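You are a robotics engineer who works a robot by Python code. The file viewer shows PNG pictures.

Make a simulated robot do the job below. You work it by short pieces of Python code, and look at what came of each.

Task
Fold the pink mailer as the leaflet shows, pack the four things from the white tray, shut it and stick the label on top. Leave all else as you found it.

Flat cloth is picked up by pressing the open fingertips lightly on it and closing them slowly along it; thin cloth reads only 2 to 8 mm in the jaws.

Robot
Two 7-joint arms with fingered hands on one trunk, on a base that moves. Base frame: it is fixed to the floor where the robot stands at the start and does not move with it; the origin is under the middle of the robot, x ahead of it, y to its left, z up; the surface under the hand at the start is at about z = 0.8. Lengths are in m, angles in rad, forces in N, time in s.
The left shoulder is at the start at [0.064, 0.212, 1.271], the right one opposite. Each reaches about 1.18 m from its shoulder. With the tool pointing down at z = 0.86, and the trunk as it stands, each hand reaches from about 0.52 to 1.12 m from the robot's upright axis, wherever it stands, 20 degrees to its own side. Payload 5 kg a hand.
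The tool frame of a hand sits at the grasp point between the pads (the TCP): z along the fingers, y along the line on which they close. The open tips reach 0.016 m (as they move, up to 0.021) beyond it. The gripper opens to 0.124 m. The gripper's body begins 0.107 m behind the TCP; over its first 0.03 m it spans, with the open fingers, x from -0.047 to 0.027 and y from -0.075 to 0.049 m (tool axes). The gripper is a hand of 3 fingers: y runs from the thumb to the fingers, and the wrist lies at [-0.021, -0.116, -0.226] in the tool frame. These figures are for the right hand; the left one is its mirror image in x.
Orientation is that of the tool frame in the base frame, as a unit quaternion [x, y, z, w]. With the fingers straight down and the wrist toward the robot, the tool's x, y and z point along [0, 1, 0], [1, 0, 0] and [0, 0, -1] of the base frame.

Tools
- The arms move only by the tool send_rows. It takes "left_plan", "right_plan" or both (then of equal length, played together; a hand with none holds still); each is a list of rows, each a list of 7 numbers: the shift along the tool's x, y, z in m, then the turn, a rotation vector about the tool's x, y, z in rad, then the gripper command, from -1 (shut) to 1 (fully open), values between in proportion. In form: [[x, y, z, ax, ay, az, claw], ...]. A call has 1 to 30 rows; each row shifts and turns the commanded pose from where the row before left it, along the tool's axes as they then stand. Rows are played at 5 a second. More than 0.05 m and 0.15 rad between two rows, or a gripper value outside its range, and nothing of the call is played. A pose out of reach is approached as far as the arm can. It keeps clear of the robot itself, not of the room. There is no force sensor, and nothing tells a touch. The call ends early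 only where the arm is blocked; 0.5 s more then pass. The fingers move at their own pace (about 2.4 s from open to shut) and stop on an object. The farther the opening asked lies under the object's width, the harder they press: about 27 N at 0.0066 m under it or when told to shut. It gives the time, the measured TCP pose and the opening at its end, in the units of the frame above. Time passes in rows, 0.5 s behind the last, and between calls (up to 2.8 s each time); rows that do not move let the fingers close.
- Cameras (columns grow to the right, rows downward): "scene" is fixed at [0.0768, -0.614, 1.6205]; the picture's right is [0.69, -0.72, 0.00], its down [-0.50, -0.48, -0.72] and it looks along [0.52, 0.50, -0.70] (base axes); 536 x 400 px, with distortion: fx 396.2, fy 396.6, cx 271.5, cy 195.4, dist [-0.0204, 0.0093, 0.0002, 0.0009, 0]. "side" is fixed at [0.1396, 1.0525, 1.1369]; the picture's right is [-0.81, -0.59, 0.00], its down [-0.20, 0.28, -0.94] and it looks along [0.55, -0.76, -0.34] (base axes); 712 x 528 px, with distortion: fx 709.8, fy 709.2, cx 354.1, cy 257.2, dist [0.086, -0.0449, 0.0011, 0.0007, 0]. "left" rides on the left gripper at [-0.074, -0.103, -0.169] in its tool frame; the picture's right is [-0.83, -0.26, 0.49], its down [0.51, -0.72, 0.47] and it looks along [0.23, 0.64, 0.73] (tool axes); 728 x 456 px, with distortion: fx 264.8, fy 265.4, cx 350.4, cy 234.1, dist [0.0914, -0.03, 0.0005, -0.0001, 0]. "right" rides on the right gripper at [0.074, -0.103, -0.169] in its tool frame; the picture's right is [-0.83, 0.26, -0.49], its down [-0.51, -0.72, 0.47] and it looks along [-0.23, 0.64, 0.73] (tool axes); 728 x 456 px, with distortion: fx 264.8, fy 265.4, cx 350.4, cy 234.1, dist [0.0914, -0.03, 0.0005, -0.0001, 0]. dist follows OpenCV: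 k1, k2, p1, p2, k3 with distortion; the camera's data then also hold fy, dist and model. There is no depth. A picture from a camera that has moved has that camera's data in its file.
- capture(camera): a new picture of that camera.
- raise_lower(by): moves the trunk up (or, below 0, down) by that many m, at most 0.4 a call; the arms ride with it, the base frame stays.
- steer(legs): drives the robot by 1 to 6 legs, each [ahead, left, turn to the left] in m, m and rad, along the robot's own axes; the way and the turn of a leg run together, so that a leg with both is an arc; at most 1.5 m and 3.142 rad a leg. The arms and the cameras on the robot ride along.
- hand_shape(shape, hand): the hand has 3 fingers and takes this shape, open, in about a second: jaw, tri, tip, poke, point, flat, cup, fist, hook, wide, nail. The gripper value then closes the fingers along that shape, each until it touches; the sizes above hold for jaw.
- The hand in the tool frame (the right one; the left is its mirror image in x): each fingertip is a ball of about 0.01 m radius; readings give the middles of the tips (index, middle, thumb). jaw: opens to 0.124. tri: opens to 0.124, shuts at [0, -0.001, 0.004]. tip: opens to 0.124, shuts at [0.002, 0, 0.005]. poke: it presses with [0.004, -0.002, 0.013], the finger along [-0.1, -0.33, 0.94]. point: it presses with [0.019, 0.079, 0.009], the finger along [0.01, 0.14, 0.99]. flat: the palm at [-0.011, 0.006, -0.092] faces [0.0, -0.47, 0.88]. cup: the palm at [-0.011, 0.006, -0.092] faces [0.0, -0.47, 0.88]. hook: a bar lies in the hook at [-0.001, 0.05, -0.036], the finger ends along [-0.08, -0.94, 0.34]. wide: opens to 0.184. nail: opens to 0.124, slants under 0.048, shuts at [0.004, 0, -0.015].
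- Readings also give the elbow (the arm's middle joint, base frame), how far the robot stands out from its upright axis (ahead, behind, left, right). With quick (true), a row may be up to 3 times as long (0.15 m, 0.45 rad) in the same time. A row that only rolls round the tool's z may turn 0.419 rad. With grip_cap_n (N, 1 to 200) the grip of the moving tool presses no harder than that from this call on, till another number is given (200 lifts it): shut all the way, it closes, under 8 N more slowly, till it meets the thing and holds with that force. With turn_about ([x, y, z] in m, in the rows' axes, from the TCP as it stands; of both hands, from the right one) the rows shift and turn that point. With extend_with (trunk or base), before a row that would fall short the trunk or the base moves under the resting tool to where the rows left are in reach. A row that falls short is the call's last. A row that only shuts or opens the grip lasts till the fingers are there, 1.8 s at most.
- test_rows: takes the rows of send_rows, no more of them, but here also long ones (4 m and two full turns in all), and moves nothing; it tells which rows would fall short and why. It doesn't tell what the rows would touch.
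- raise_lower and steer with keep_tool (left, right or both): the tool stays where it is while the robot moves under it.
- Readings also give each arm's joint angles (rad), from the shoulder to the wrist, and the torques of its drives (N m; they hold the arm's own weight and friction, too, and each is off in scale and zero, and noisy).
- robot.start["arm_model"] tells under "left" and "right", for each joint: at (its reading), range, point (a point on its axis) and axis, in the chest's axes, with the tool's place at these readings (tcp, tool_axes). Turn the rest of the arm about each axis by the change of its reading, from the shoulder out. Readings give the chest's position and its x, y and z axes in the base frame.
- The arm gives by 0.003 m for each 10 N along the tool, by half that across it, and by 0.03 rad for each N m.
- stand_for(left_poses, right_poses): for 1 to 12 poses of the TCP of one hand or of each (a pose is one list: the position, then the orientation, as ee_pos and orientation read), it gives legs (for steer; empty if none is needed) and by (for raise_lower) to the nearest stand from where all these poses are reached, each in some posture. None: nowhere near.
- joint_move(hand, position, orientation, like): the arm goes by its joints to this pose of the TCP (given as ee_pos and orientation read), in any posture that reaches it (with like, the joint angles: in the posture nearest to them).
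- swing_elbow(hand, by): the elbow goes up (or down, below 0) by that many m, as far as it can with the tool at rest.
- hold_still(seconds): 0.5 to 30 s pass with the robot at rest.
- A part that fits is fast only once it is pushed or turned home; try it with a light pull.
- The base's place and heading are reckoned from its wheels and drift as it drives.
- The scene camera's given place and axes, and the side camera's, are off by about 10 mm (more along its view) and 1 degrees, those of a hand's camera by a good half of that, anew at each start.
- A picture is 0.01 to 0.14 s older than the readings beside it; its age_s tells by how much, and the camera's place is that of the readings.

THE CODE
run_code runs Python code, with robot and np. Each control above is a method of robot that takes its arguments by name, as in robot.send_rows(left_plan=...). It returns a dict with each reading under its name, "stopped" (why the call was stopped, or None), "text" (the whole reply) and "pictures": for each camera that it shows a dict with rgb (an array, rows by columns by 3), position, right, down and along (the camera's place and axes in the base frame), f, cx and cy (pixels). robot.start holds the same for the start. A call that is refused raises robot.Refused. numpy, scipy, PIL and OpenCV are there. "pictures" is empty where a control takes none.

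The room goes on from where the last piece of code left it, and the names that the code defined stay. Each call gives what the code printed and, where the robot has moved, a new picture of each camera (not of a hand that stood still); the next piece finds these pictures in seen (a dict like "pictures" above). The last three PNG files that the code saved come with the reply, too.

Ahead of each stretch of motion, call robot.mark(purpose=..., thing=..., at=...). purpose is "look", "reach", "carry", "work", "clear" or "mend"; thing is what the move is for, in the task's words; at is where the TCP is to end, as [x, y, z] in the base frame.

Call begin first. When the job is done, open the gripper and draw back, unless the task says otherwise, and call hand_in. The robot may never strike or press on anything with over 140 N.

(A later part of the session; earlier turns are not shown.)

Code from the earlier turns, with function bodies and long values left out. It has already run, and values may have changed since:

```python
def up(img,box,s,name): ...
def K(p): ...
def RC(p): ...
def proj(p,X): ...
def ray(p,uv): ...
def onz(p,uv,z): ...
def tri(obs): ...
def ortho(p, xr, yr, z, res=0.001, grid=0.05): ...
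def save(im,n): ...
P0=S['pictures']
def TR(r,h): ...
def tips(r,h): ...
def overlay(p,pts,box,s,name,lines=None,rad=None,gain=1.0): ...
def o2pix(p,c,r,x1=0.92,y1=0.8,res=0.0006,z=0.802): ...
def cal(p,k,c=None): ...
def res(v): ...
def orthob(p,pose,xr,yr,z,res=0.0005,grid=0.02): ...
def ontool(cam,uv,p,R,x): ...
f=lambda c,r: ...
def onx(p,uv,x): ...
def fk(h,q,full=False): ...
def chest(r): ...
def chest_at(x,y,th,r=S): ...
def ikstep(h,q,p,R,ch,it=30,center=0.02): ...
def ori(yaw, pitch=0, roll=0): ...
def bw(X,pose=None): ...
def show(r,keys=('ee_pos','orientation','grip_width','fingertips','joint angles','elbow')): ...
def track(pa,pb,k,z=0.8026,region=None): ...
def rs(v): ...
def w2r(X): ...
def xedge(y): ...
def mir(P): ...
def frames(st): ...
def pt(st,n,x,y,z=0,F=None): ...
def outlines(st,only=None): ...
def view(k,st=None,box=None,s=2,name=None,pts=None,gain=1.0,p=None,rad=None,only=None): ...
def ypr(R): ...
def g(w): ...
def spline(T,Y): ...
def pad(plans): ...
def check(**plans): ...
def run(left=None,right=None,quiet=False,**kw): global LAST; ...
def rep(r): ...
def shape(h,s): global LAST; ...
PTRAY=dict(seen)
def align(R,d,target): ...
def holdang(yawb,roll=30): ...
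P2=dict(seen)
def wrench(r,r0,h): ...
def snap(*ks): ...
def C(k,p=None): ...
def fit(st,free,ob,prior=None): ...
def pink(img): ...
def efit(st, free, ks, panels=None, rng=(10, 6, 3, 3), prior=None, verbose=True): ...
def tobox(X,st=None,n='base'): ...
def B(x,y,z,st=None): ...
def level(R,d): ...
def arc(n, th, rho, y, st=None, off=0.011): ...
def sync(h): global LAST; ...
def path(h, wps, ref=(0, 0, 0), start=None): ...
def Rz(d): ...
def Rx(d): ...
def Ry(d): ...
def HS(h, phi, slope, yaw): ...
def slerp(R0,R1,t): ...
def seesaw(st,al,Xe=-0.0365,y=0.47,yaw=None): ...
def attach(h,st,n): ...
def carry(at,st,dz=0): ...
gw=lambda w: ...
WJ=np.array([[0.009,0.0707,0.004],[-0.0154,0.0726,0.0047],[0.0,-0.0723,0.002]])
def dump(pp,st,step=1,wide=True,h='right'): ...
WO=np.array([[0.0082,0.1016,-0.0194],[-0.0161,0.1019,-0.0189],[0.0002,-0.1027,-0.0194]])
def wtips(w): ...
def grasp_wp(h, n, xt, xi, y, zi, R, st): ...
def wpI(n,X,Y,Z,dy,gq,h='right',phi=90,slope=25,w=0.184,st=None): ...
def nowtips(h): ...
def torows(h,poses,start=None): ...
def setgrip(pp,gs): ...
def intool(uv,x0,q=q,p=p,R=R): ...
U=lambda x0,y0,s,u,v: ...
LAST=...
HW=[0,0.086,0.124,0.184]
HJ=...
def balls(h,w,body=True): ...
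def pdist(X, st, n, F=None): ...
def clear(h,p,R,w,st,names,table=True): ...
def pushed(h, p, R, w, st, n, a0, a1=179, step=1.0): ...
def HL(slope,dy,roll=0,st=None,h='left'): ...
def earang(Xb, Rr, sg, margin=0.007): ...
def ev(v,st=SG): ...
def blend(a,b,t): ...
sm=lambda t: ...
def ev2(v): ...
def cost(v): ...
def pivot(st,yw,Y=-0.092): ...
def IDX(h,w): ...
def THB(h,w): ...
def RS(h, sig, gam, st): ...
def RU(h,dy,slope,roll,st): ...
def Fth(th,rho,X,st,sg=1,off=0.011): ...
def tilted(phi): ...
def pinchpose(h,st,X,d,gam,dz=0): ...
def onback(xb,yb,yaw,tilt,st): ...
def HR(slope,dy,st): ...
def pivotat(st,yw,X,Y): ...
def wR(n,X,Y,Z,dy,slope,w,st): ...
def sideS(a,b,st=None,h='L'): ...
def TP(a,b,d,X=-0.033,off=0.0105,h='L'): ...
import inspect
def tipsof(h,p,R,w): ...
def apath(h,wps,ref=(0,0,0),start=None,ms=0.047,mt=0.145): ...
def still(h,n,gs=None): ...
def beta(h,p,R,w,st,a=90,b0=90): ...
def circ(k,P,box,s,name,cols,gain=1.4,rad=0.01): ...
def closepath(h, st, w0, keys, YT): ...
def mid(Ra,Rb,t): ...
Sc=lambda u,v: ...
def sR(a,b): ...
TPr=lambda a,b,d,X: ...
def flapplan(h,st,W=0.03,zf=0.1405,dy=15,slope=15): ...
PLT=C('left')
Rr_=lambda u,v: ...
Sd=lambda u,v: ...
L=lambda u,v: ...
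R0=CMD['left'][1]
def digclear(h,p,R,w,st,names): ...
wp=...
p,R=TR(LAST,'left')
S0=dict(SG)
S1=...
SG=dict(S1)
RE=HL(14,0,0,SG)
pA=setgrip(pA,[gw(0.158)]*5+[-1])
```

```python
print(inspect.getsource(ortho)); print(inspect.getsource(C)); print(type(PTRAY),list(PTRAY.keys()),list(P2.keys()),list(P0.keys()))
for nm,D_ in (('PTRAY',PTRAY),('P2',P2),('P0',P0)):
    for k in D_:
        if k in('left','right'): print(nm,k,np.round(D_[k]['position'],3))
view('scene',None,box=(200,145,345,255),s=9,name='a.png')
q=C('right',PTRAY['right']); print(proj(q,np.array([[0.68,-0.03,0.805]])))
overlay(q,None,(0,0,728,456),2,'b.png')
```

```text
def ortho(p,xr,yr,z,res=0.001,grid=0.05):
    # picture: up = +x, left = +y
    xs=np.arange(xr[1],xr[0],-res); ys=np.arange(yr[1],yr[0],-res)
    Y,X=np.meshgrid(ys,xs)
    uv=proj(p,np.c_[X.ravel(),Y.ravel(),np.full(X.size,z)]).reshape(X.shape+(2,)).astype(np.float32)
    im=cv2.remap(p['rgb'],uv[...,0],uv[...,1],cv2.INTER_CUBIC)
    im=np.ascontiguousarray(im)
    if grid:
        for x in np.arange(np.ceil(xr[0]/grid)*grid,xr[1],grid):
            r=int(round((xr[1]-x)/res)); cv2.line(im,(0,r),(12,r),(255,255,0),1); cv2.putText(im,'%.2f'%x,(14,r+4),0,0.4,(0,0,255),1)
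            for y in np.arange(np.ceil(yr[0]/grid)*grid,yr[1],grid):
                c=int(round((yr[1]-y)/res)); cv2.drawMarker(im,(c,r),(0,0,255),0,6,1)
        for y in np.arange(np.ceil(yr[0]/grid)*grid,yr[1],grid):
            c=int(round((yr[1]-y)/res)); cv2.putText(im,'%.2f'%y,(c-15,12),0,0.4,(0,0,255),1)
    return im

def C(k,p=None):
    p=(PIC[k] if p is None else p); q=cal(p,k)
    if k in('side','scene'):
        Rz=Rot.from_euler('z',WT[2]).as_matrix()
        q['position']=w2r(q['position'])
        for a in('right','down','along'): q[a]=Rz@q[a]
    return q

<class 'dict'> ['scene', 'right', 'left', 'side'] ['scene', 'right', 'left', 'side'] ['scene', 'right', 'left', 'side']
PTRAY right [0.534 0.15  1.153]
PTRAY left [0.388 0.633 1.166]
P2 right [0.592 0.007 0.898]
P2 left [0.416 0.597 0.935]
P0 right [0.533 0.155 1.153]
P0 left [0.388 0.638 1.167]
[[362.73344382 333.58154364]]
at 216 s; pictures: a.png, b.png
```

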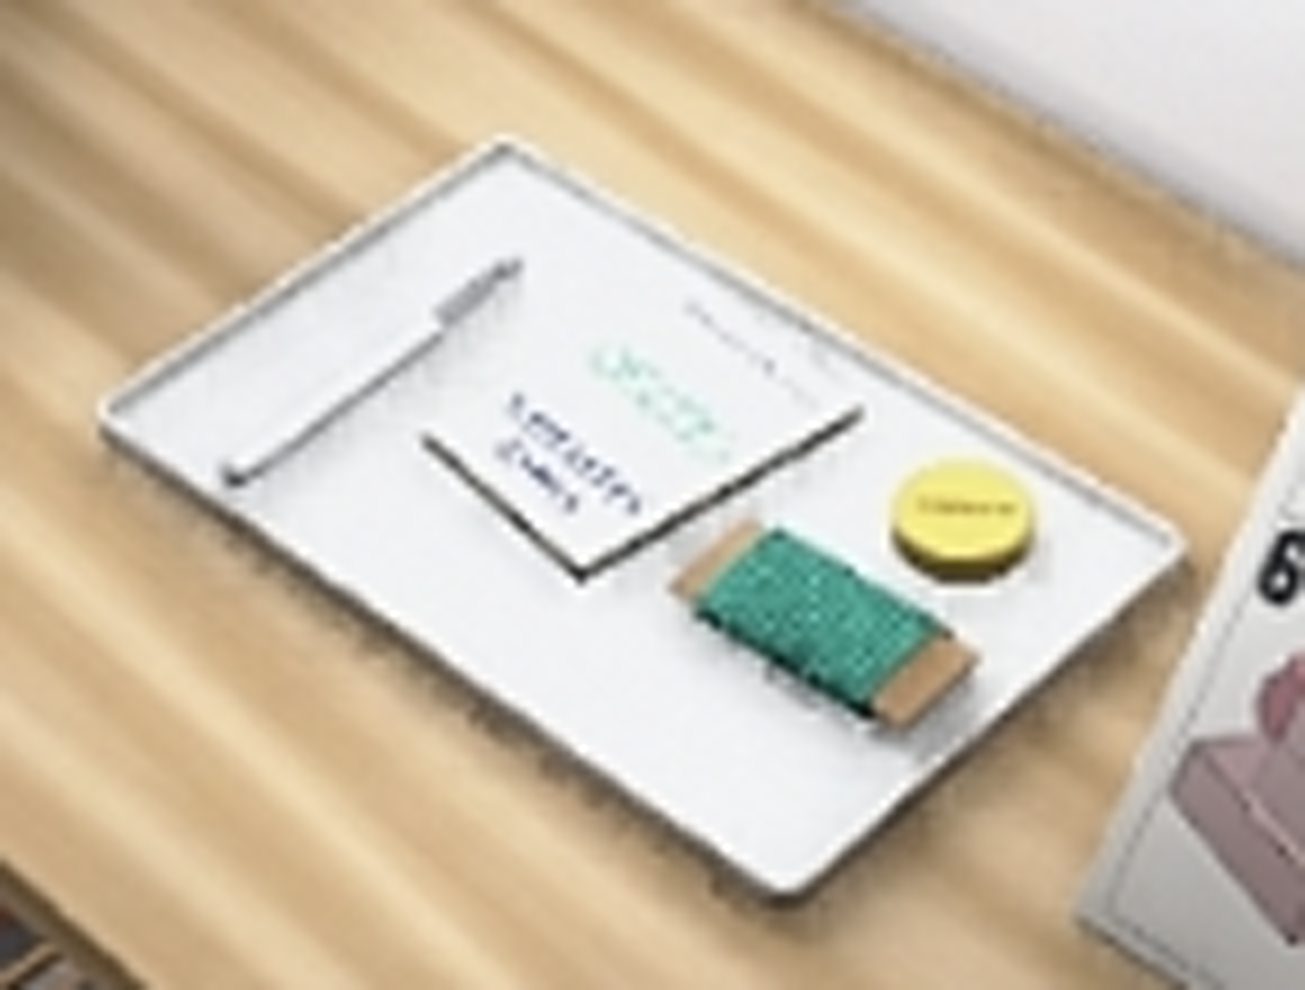

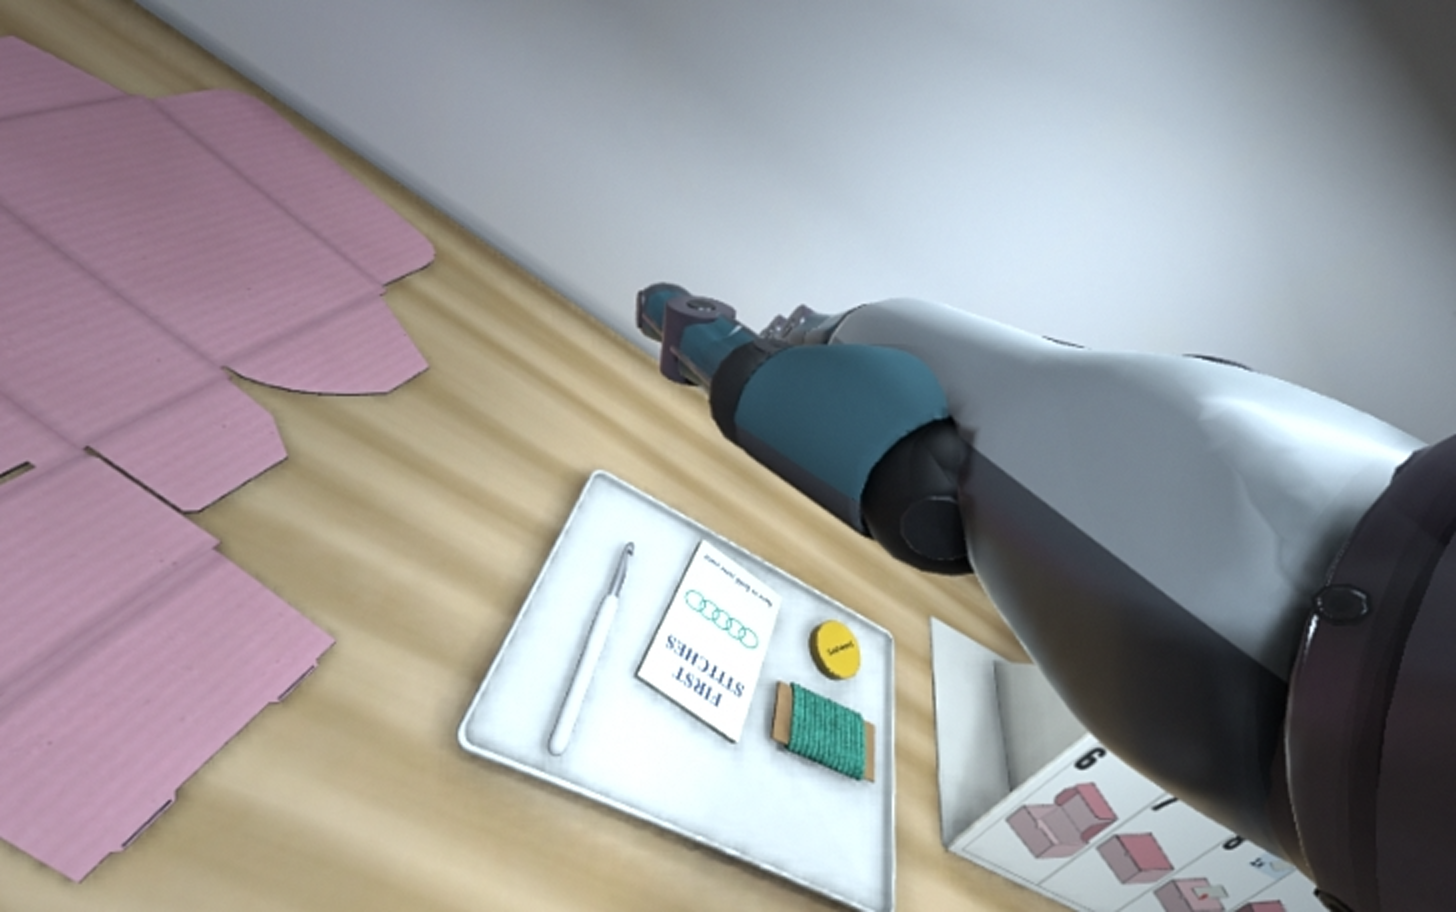

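```python
QT=C('right',PTRAY['right']); Q2=C('right',P2['right']); QS=C('scene')
a=ortho(QT,(0.55,0.81),(-0.22,0.15),0.810,0.0004); b=ortho(QS,(0.55,0.81),(-0.22,0.15),0.810,0.0004)
save(np.concatenate([a,b],0),'a.png')
overlay(Q2,None,(0,0,728,456),2,'b.png')
overlay(PLT,None,(385,250,480,340),10,'c.png')
```

```text
at 216 s; pictures: a.png, b.png, c.png
```

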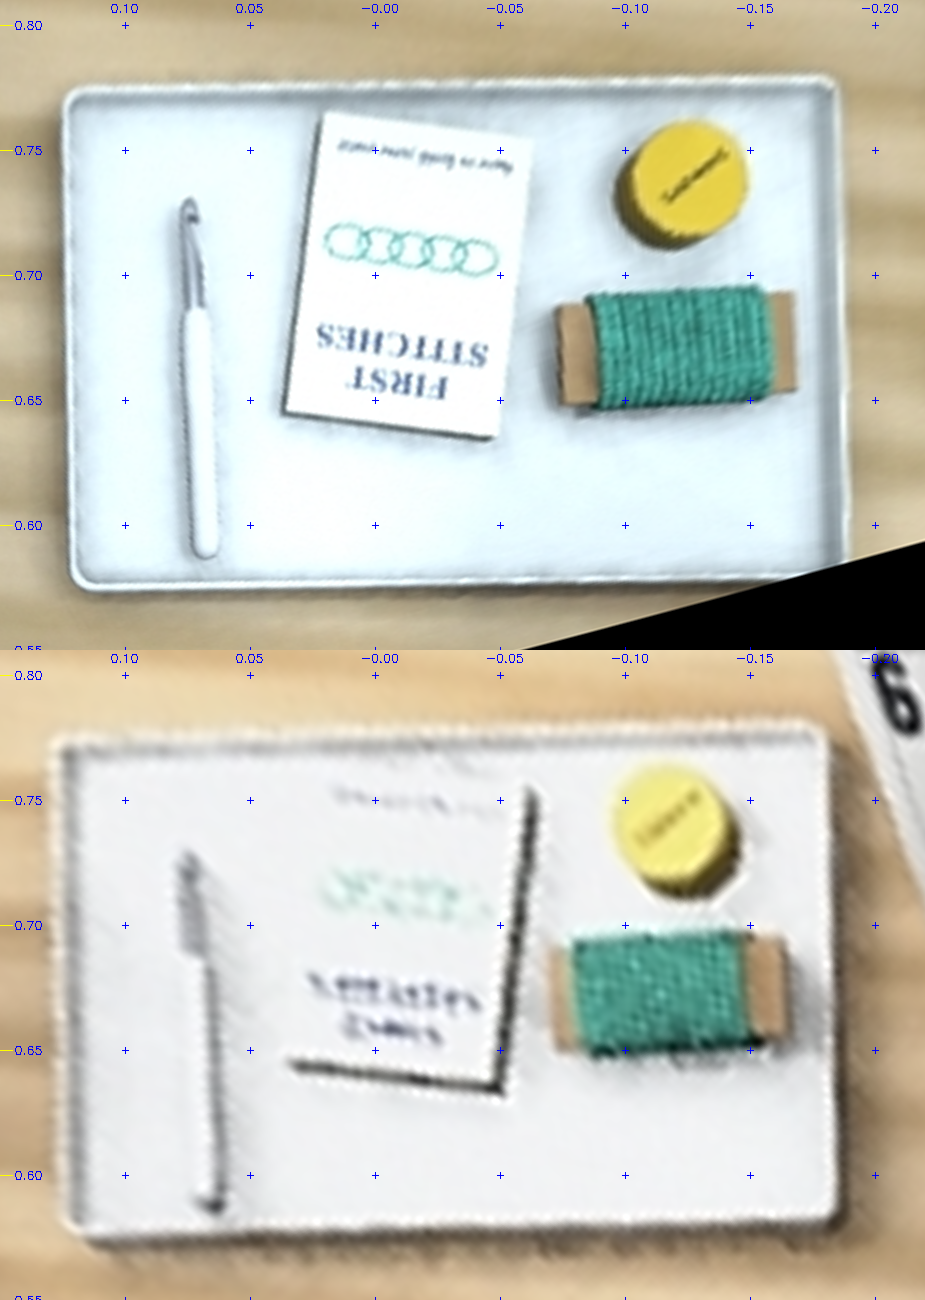

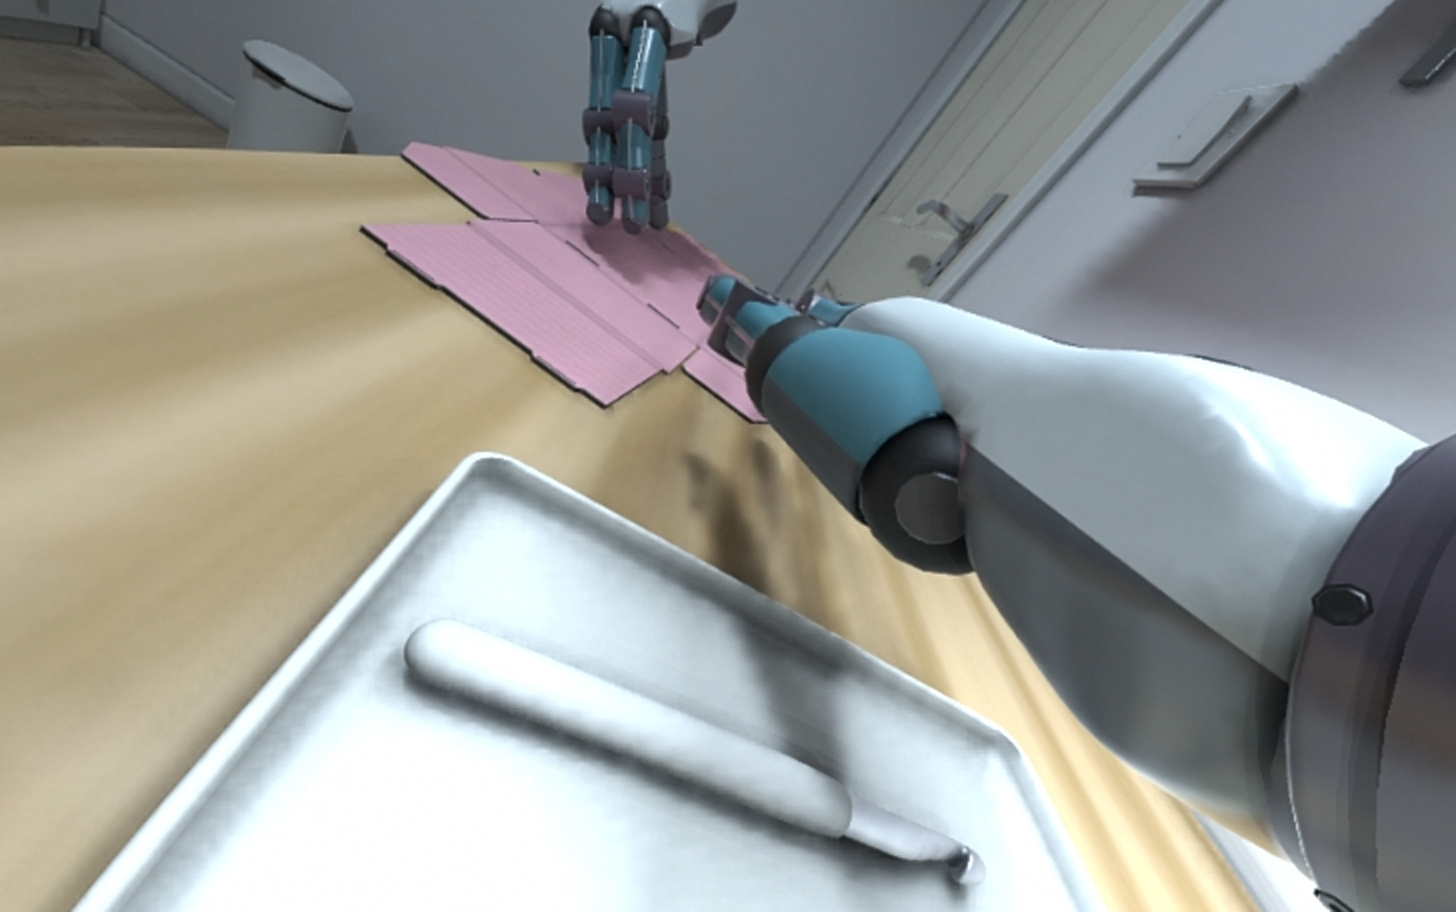

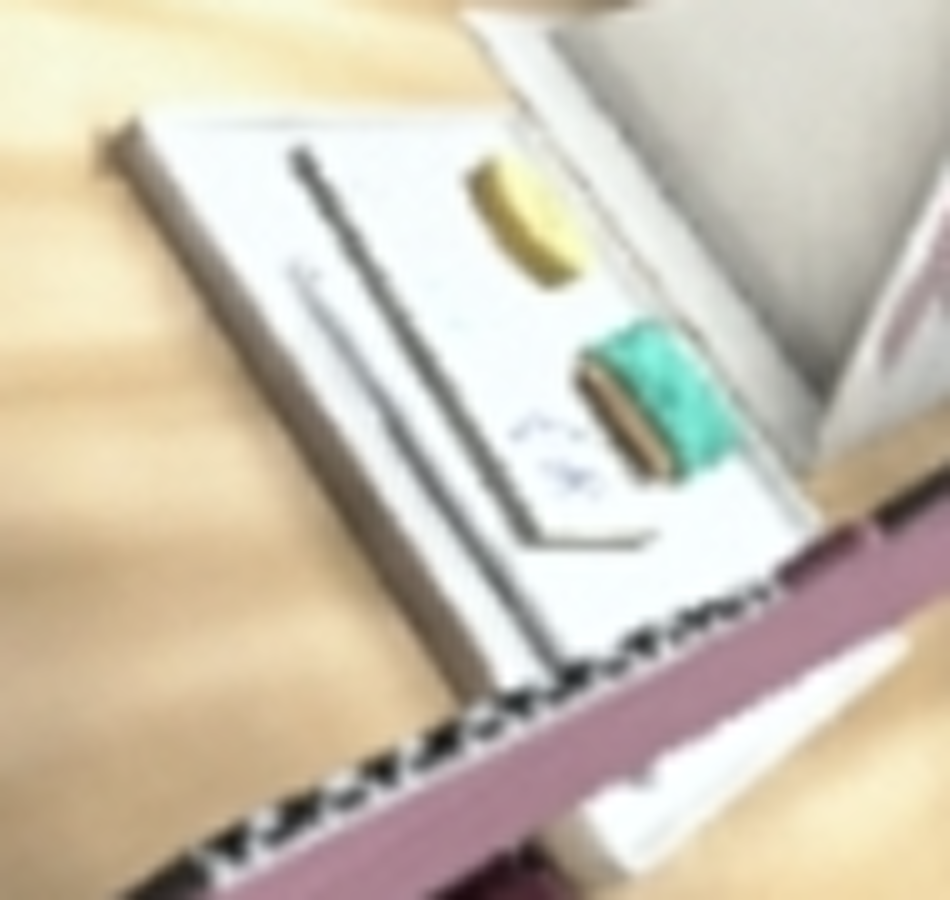

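```python
for w in (0.0105,0.02,0.046,0.058,0.085,0.121,0.132):
    Pb,Rr,N=balls('right',w,False); out=[]
    for dep in (0.035,0.045,0.055,0.063):
        zt=0.004-dep; dz=np.maximum(zt-Pb[:,2],0); ok=dz<Rr; rr=np.sqrt(np.maximum(Rr**2-dz**2,0))
        out.append((dep,round(float((Pb[:,1]-rr)[ok].min()),3),round(float((Pb[:,1]+rr)[ok].max()),3)))
    print(w,out)
print(HW); print(HJ)
# leaflet edge
overlay(C('scene'),None,(300,120,536,400),4,'a.png')
```

```text
0.0105 [(0.035, -0.042, 0.058), (0.045, -0.046, 0.06), (0.055, -0.049, 0.06), (0.063, -0.051, 0.06)]
0.02 [(0.035, -0.045, 0.06), (0.045, -0.048, 0.063), (0.055, -0.05, 0.063), (0.063, -0.052, 0.063)]
0.046 [(0.035, -0.052, 0.067), (0.045, -0.053, 0.071), (0.055, -0.055, 0.071), (0.063, -0.056, 0.071)]
0.058 [(0.035, -0.055, 0.07), (0.045, -0.056, 0.075), (0.055, -0.057, 0.075), (0.063, -0.058, 0.075)]
0.085 [(0.035, -0.063, 0.079), (0.045, -0.063, 0.082), (0.055, -0.063, 0.084), (0.063, -0.063, 0.084)]
0.121 [(0.035, -0.08, 0.088), (0.045, -0.08, 0.09), (0.055, -0.08, 0.091), (0.063, -0.08, 0.091)]
0.132 [(0.035, -0.086, 0.092), (0.045, -0.086, 0.093), (0.055, -0.086, 0.094), (0.063, -0.086, 0.094)]
[0, 0.086, 0.124, 0.184]
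{'i': [[(0.03, -0.042), (0.02, -0.016), (0.01, 0.005)], [(0.058, -0.044), (0.056, -0.017), (0.053, 0.005)], [(0.066, -0.045), (0.068, -0.018), (0.071, 0.004)], [(0.085, -0.064), (0.095, -0.04), (0.1016, -0.019)]], 'm': [[(0.046, -0.036), (0.027, -0.012), (0.01, 0.005)], [(0.0735, -0.046), (0.064, -0.017), (0.053, 0.005)], [(0.081, -0.05), (0.078, -0.019), (0.0726, 0.0047)], [(0.098, -0.072), (0.103, -0.042), (0.102, -0.019)]], 't': [[(-0.035, -0.058), (-0.023, -0.02), (-0.011, 0.004)], [(-0.047, -0.058), (-0.052, -0.021), (-0.053, 0.004)], [(-0.048, -0.055), (-0.0645, -0.02), (-0.072, 0.002)], [(-0.0607, -0.072), (-0.081, -0.034), (-0.103, -0.019)]]}
at 216 s; pictures: a.png
```

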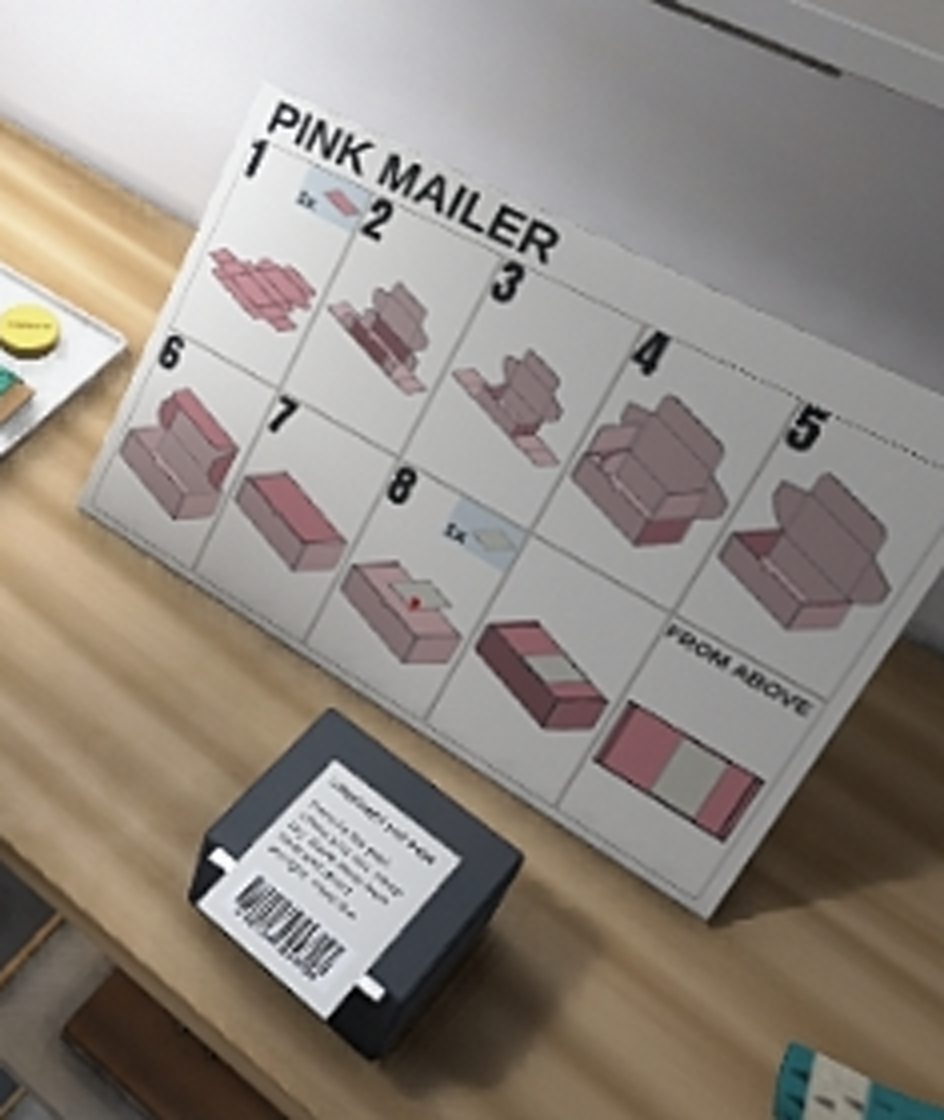

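```python
import inspect
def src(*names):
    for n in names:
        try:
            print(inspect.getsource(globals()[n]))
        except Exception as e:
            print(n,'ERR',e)
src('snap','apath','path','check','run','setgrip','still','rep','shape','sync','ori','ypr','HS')
```

```text
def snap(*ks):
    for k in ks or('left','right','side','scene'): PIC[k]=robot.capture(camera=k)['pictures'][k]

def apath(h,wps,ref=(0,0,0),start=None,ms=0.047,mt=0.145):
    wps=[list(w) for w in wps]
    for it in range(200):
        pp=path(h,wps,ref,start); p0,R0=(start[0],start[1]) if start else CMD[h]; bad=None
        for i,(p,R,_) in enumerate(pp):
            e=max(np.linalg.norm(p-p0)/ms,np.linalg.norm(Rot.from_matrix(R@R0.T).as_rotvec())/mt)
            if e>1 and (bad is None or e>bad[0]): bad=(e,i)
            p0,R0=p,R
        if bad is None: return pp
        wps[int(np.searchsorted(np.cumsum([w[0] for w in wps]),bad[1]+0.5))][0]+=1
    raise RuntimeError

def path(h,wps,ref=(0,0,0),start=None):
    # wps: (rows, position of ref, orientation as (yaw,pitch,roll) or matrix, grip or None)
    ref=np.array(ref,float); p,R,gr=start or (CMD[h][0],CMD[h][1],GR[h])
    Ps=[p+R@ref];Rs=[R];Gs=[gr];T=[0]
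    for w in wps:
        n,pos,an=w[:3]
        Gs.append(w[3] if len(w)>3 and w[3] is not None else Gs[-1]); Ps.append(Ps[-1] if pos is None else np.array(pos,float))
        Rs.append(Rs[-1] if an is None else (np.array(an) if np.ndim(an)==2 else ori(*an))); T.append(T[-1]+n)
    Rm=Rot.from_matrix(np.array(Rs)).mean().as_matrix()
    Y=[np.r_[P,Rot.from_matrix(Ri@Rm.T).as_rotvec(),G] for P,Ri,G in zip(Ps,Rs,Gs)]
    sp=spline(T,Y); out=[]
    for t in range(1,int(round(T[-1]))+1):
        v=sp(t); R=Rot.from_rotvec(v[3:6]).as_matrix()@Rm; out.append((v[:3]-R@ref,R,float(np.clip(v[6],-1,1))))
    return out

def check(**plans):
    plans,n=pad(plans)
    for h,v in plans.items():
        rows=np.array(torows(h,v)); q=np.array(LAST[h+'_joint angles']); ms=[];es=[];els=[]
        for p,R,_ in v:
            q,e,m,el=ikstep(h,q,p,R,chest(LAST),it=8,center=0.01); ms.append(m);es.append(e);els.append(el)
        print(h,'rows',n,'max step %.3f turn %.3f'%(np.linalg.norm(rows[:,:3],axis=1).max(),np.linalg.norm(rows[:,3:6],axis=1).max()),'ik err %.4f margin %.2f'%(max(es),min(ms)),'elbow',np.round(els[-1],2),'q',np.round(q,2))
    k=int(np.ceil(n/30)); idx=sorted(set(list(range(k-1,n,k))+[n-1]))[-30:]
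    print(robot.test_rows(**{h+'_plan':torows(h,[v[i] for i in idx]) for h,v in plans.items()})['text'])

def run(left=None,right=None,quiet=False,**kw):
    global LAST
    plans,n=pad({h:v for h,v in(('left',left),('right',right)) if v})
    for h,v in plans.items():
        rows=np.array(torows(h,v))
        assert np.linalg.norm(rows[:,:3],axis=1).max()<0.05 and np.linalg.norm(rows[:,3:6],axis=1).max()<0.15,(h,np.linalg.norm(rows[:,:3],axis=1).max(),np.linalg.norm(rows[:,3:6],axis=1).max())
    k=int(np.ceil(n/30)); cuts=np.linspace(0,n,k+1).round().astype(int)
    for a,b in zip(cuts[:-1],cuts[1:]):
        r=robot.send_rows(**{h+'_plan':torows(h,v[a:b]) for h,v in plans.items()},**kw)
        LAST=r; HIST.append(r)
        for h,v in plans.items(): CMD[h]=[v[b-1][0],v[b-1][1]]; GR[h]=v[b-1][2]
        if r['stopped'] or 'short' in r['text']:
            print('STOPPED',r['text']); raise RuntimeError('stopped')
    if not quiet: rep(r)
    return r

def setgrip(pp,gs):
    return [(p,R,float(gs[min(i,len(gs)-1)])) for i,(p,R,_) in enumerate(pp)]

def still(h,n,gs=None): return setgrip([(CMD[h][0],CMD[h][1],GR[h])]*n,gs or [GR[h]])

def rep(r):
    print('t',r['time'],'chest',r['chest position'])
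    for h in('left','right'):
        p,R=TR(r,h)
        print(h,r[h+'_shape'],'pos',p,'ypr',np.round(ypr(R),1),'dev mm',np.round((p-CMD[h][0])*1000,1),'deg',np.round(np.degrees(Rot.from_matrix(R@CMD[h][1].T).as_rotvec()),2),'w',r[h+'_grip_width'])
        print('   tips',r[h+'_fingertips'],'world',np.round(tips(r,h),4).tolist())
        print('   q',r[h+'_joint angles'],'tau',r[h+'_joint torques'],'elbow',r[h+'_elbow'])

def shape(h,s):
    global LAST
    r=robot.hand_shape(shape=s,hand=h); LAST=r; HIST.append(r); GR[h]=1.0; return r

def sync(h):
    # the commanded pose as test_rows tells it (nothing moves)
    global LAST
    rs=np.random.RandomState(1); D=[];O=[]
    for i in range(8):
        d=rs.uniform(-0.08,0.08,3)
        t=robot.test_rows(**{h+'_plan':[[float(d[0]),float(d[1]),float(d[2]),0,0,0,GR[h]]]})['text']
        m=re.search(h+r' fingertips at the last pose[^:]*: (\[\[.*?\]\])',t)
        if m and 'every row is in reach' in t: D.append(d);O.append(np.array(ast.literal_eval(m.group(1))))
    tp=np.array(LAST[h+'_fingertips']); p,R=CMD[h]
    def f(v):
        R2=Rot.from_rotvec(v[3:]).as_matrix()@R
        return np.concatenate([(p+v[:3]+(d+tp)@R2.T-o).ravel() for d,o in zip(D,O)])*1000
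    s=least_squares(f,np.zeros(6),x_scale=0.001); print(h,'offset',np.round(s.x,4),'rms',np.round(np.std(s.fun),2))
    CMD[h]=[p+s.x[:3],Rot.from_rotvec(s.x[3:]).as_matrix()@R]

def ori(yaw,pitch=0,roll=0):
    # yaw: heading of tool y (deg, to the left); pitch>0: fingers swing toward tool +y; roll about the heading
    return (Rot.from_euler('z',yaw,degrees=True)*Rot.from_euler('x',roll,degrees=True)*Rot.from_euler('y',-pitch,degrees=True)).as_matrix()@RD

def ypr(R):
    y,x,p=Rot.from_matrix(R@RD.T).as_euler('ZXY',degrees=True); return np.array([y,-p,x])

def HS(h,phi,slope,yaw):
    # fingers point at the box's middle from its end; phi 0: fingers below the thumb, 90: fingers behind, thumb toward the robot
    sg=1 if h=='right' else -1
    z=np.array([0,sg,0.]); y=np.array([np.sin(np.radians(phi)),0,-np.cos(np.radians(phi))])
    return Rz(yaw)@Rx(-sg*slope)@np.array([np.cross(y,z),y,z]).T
at 216 s; pictures: none, as the robot has not moved
```

```python
snap()
view('side',SG,s=2,name='a.png'); view('scene',SG,s=3,name='b.png'); view('right',None,s=2,name='c.png',gain=1.3)
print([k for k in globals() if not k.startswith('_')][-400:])
```

```text
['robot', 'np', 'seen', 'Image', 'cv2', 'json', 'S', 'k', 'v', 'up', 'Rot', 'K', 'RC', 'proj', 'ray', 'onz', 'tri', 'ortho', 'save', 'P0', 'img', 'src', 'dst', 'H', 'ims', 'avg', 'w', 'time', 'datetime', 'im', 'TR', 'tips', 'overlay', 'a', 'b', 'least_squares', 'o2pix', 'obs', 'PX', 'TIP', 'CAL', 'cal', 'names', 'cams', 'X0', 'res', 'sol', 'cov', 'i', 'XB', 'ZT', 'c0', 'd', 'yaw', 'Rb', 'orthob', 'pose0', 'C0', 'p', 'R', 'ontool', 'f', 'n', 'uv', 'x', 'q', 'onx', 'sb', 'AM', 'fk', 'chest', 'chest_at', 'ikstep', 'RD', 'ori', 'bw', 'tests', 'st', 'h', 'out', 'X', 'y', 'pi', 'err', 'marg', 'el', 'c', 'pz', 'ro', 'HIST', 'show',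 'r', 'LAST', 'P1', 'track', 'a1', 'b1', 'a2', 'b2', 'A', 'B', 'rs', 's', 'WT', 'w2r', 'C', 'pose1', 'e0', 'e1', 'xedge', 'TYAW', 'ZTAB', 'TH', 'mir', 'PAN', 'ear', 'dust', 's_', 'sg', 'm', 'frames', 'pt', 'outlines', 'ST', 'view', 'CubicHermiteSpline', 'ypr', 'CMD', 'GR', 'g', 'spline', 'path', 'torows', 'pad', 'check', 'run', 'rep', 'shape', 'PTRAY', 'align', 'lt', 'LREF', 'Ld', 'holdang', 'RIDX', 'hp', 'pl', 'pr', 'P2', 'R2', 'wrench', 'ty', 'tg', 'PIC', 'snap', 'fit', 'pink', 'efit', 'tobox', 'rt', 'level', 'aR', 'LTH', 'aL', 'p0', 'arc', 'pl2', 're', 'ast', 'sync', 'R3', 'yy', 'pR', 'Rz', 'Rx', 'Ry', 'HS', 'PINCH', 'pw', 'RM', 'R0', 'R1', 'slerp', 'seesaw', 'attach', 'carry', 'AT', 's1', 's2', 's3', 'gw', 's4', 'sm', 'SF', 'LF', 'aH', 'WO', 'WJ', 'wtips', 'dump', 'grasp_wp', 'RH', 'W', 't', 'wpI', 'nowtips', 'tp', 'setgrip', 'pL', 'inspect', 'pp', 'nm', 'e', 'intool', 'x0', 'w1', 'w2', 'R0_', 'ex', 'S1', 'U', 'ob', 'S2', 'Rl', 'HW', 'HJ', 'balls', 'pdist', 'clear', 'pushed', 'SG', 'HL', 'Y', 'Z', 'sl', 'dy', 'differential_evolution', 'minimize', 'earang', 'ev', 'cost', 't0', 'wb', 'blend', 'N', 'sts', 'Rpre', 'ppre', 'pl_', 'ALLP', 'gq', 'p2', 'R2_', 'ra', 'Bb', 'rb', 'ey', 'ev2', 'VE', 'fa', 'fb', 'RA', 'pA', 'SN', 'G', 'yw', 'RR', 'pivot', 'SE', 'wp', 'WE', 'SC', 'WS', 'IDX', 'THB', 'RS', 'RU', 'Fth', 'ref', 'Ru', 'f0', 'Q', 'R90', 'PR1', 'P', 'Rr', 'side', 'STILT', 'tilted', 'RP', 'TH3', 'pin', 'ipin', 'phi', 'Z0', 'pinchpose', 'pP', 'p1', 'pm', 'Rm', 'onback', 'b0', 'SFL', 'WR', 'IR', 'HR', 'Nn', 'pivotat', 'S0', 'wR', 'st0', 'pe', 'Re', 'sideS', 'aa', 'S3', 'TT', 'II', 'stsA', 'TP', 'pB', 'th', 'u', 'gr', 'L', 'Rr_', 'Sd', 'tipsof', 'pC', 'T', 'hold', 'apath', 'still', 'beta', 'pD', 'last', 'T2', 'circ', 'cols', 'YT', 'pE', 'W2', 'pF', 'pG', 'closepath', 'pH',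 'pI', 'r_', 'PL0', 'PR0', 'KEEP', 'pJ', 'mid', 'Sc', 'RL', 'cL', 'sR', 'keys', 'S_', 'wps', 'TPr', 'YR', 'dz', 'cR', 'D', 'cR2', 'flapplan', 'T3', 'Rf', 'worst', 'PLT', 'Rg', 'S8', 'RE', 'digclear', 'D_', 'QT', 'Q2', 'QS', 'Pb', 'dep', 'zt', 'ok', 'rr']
at 216 s; pictures: a.png, b.png, c.png
```

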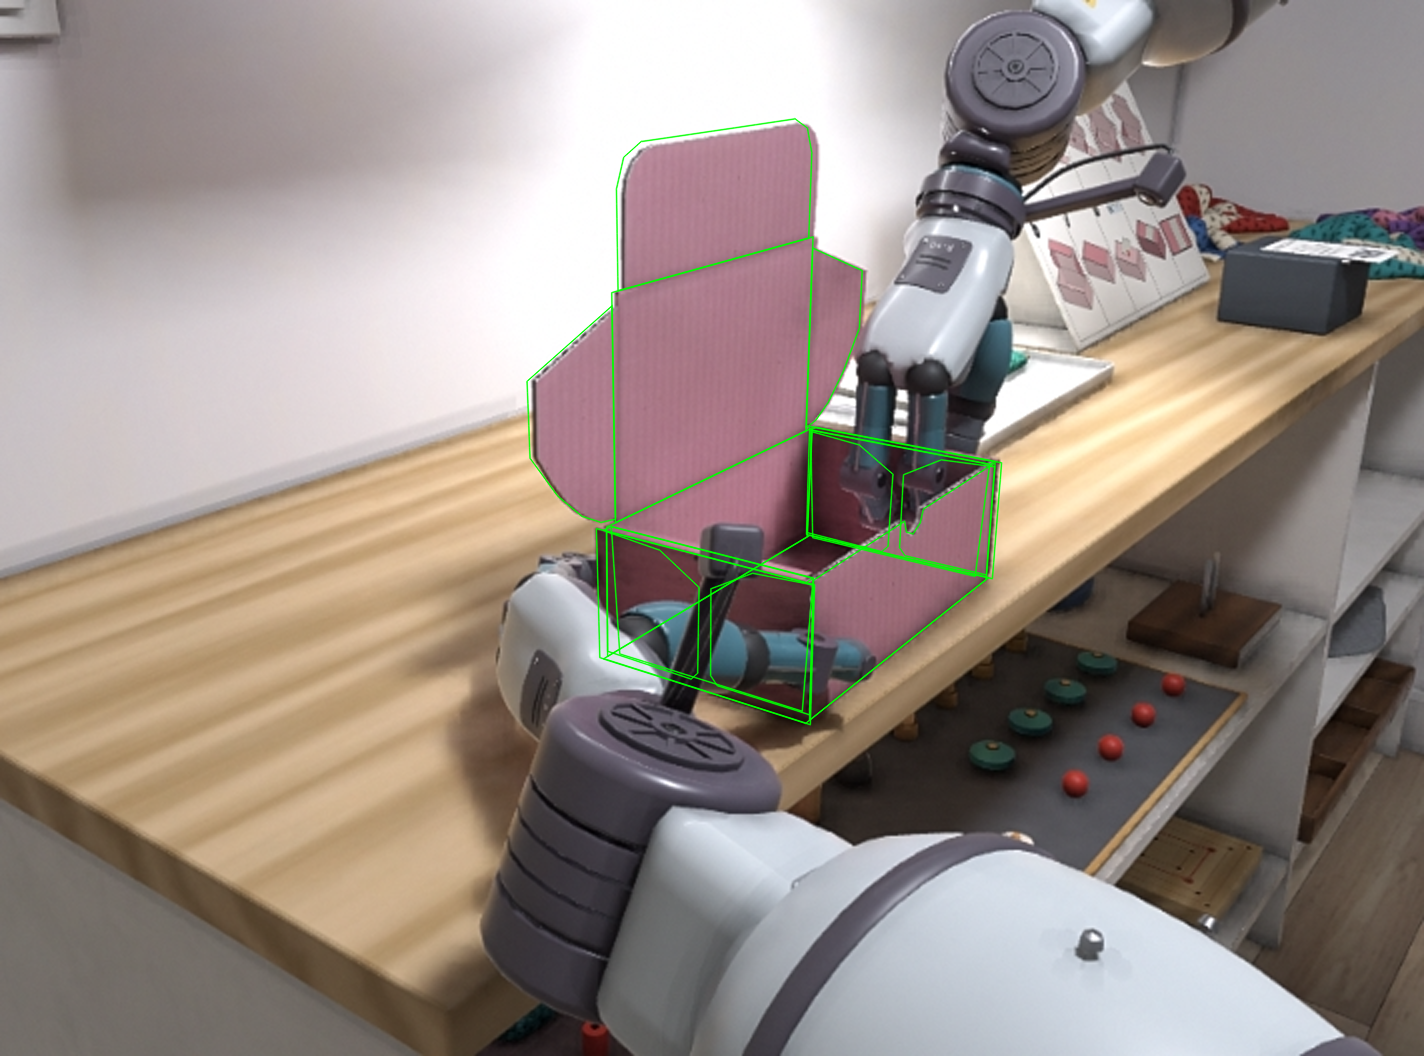

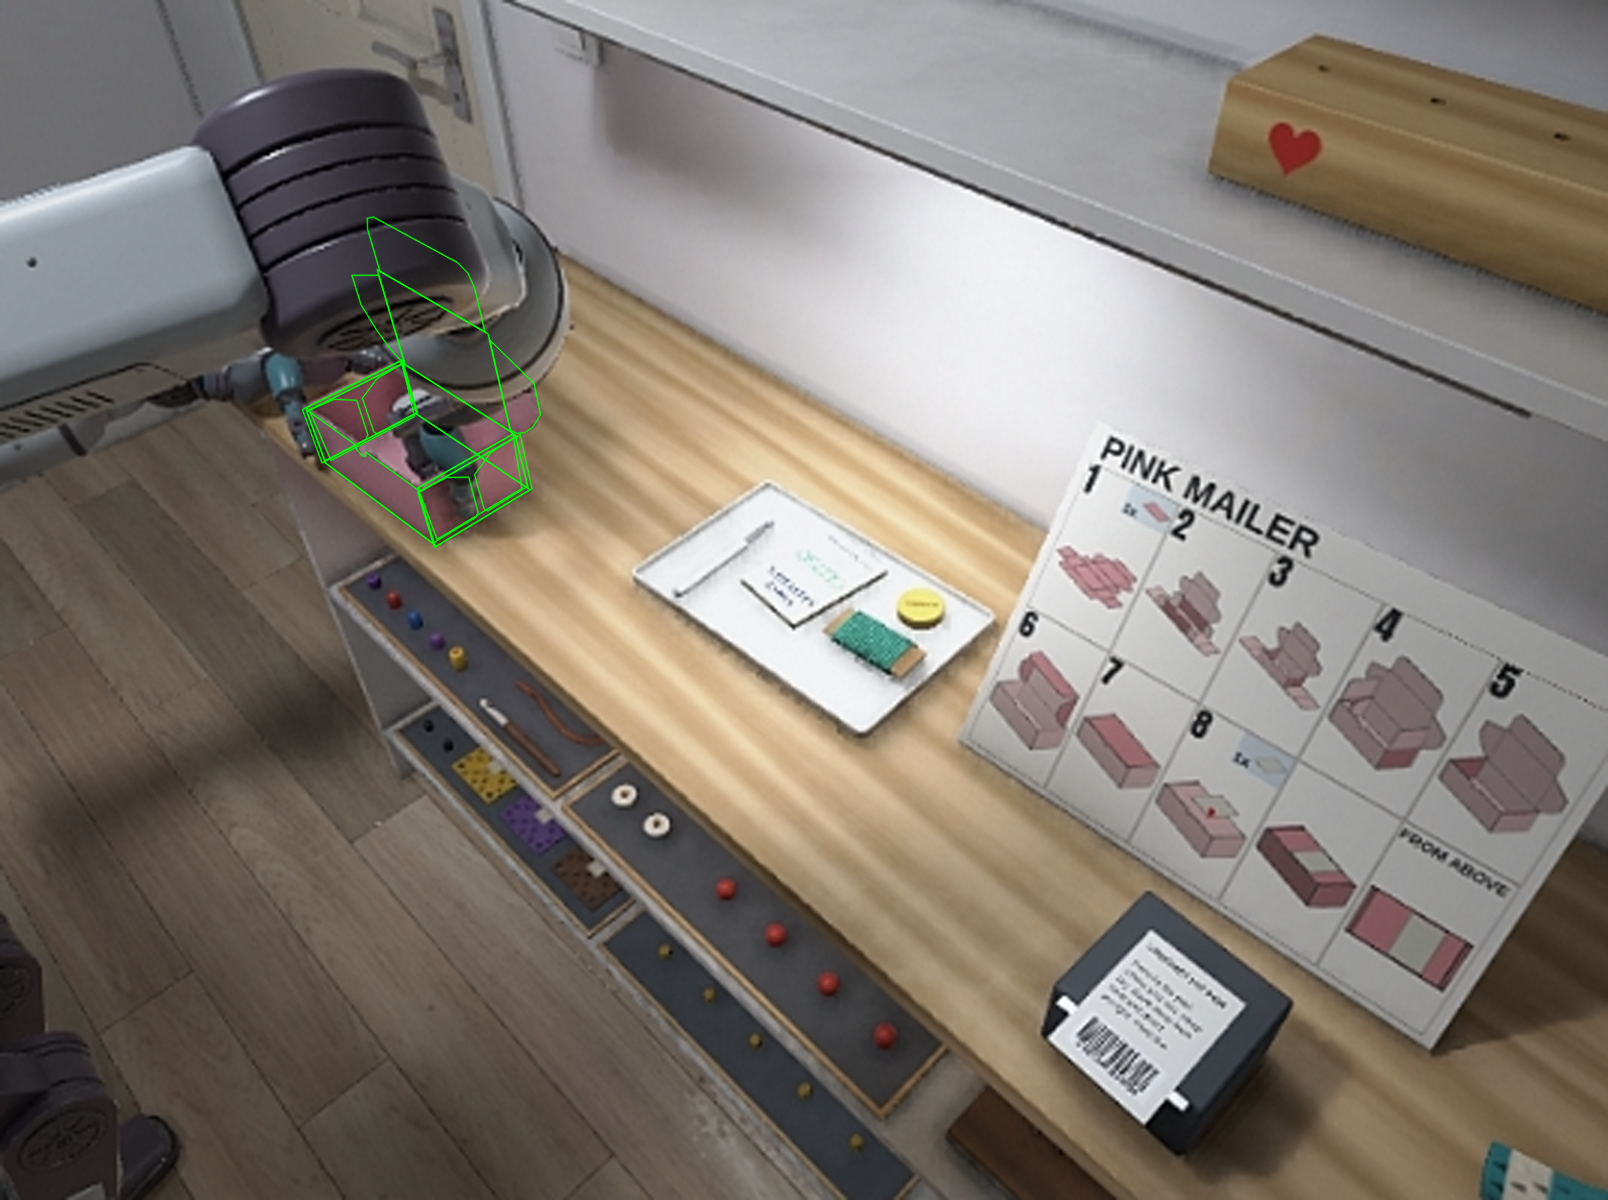

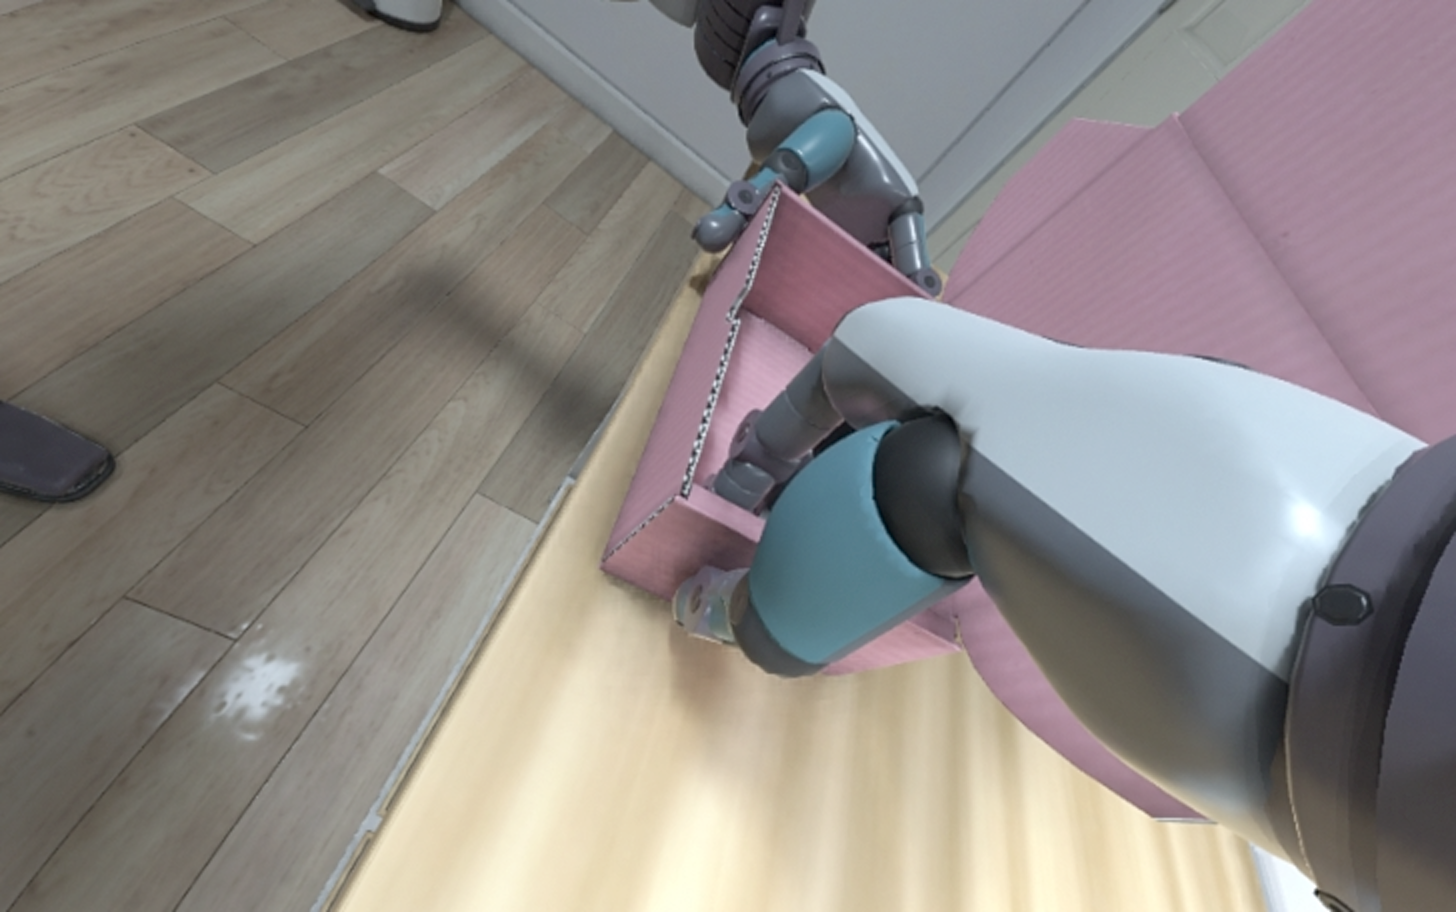

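```python
print(HW); print(HJ); print(WJ,WO)
for w in (0.11,0.121,0.13,0.135,0.14): print(w,np.round(wtips(w),4).tolist())
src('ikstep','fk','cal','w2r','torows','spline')
q=C('scene'); im=ortho(q,(0.55,0.82),(-0.22,0.16),0.808,res=0.0004); save(im,'a.png')
im=ortho(QT,(0.55,0.82),(-0.22,0.16),0.808,res=0.0004); save(im,'b.png')
im=ortho(Q2,(0.55,0.82),(-0.22,0.16),0.808,res=0.0004); save(im,'c.png')
```

```text
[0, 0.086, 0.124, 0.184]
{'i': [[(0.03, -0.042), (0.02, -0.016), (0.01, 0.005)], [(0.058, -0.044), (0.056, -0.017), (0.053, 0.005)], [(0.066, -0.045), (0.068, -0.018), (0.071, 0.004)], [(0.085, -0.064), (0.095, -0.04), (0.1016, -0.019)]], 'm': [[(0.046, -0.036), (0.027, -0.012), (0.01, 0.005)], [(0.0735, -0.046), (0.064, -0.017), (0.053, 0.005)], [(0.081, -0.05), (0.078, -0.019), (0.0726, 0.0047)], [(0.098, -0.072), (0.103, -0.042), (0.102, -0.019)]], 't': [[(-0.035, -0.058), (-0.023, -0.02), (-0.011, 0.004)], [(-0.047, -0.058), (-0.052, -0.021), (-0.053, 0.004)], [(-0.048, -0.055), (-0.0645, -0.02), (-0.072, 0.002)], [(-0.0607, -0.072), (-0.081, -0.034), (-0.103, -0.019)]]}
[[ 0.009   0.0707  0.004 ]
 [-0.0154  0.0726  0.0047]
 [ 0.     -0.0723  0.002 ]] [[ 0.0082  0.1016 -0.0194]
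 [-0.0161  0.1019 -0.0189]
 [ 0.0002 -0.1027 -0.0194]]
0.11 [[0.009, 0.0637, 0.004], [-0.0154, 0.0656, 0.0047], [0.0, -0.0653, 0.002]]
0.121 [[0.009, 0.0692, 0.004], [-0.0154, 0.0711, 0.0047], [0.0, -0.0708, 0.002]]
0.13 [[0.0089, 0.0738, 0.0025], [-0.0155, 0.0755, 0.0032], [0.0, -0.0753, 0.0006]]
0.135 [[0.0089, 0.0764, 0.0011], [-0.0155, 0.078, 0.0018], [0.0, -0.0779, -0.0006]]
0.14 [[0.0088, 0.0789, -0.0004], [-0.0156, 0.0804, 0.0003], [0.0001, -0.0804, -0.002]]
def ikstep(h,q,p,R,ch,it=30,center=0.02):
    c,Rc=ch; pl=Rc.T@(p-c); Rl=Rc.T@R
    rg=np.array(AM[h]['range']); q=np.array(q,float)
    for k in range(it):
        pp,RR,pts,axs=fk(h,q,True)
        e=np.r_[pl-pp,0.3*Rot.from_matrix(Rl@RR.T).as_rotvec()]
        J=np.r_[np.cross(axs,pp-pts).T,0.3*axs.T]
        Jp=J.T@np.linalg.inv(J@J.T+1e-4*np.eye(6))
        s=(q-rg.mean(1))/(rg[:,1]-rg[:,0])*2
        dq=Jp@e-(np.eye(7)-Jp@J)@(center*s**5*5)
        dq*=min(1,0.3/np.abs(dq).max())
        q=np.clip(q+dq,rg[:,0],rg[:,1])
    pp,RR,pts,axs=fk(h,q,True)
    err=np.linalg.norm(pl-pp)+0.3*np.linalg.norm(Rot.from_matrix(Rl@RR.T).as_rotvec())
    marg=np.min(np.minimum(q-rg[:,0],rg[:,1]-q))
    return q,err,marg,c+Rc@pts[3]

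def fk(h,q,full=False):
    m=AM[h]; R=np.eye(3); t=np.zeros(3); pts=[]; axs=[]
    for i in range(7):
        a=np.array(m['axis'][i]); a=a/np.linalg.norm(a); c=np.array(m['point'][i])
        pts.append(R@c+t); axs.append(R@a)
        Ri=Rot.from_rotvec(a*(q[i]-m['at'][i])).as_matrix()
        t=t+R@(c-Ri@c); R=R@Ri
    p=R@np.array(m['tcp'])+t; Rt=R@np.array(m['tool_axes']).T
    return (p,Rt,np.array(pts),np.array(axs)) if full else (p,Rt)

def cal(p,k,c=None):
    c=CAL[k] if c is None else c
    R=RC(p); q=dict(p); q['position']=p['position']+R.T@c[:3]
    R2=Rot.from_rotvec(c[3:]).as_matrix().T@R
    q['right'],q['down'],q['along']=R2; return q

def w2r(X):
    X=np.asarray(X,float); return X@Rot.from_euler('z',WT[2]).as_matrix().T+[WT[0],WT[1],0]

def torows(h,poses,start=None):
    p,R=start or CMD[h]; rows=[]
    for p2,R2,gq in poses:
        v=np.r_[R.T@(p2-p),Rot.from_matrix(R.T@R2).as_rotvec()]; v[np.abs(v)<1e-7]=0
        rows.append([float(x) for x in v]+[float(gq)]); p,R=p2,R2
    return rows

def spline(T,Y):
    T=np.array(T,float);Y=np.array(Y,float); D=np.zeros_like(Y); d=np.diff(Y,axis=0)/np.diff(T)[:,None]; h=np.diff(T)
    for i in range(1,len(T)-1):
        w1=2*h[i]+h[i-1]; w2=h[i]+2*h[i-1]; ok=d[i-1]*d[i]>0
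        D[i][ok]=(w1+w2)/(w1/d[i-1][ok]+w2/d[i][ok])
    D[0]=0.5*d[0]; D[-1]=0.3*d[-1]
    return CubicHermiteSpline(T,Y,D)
at 216 s; pictures: a.png, b.png, c.png
```

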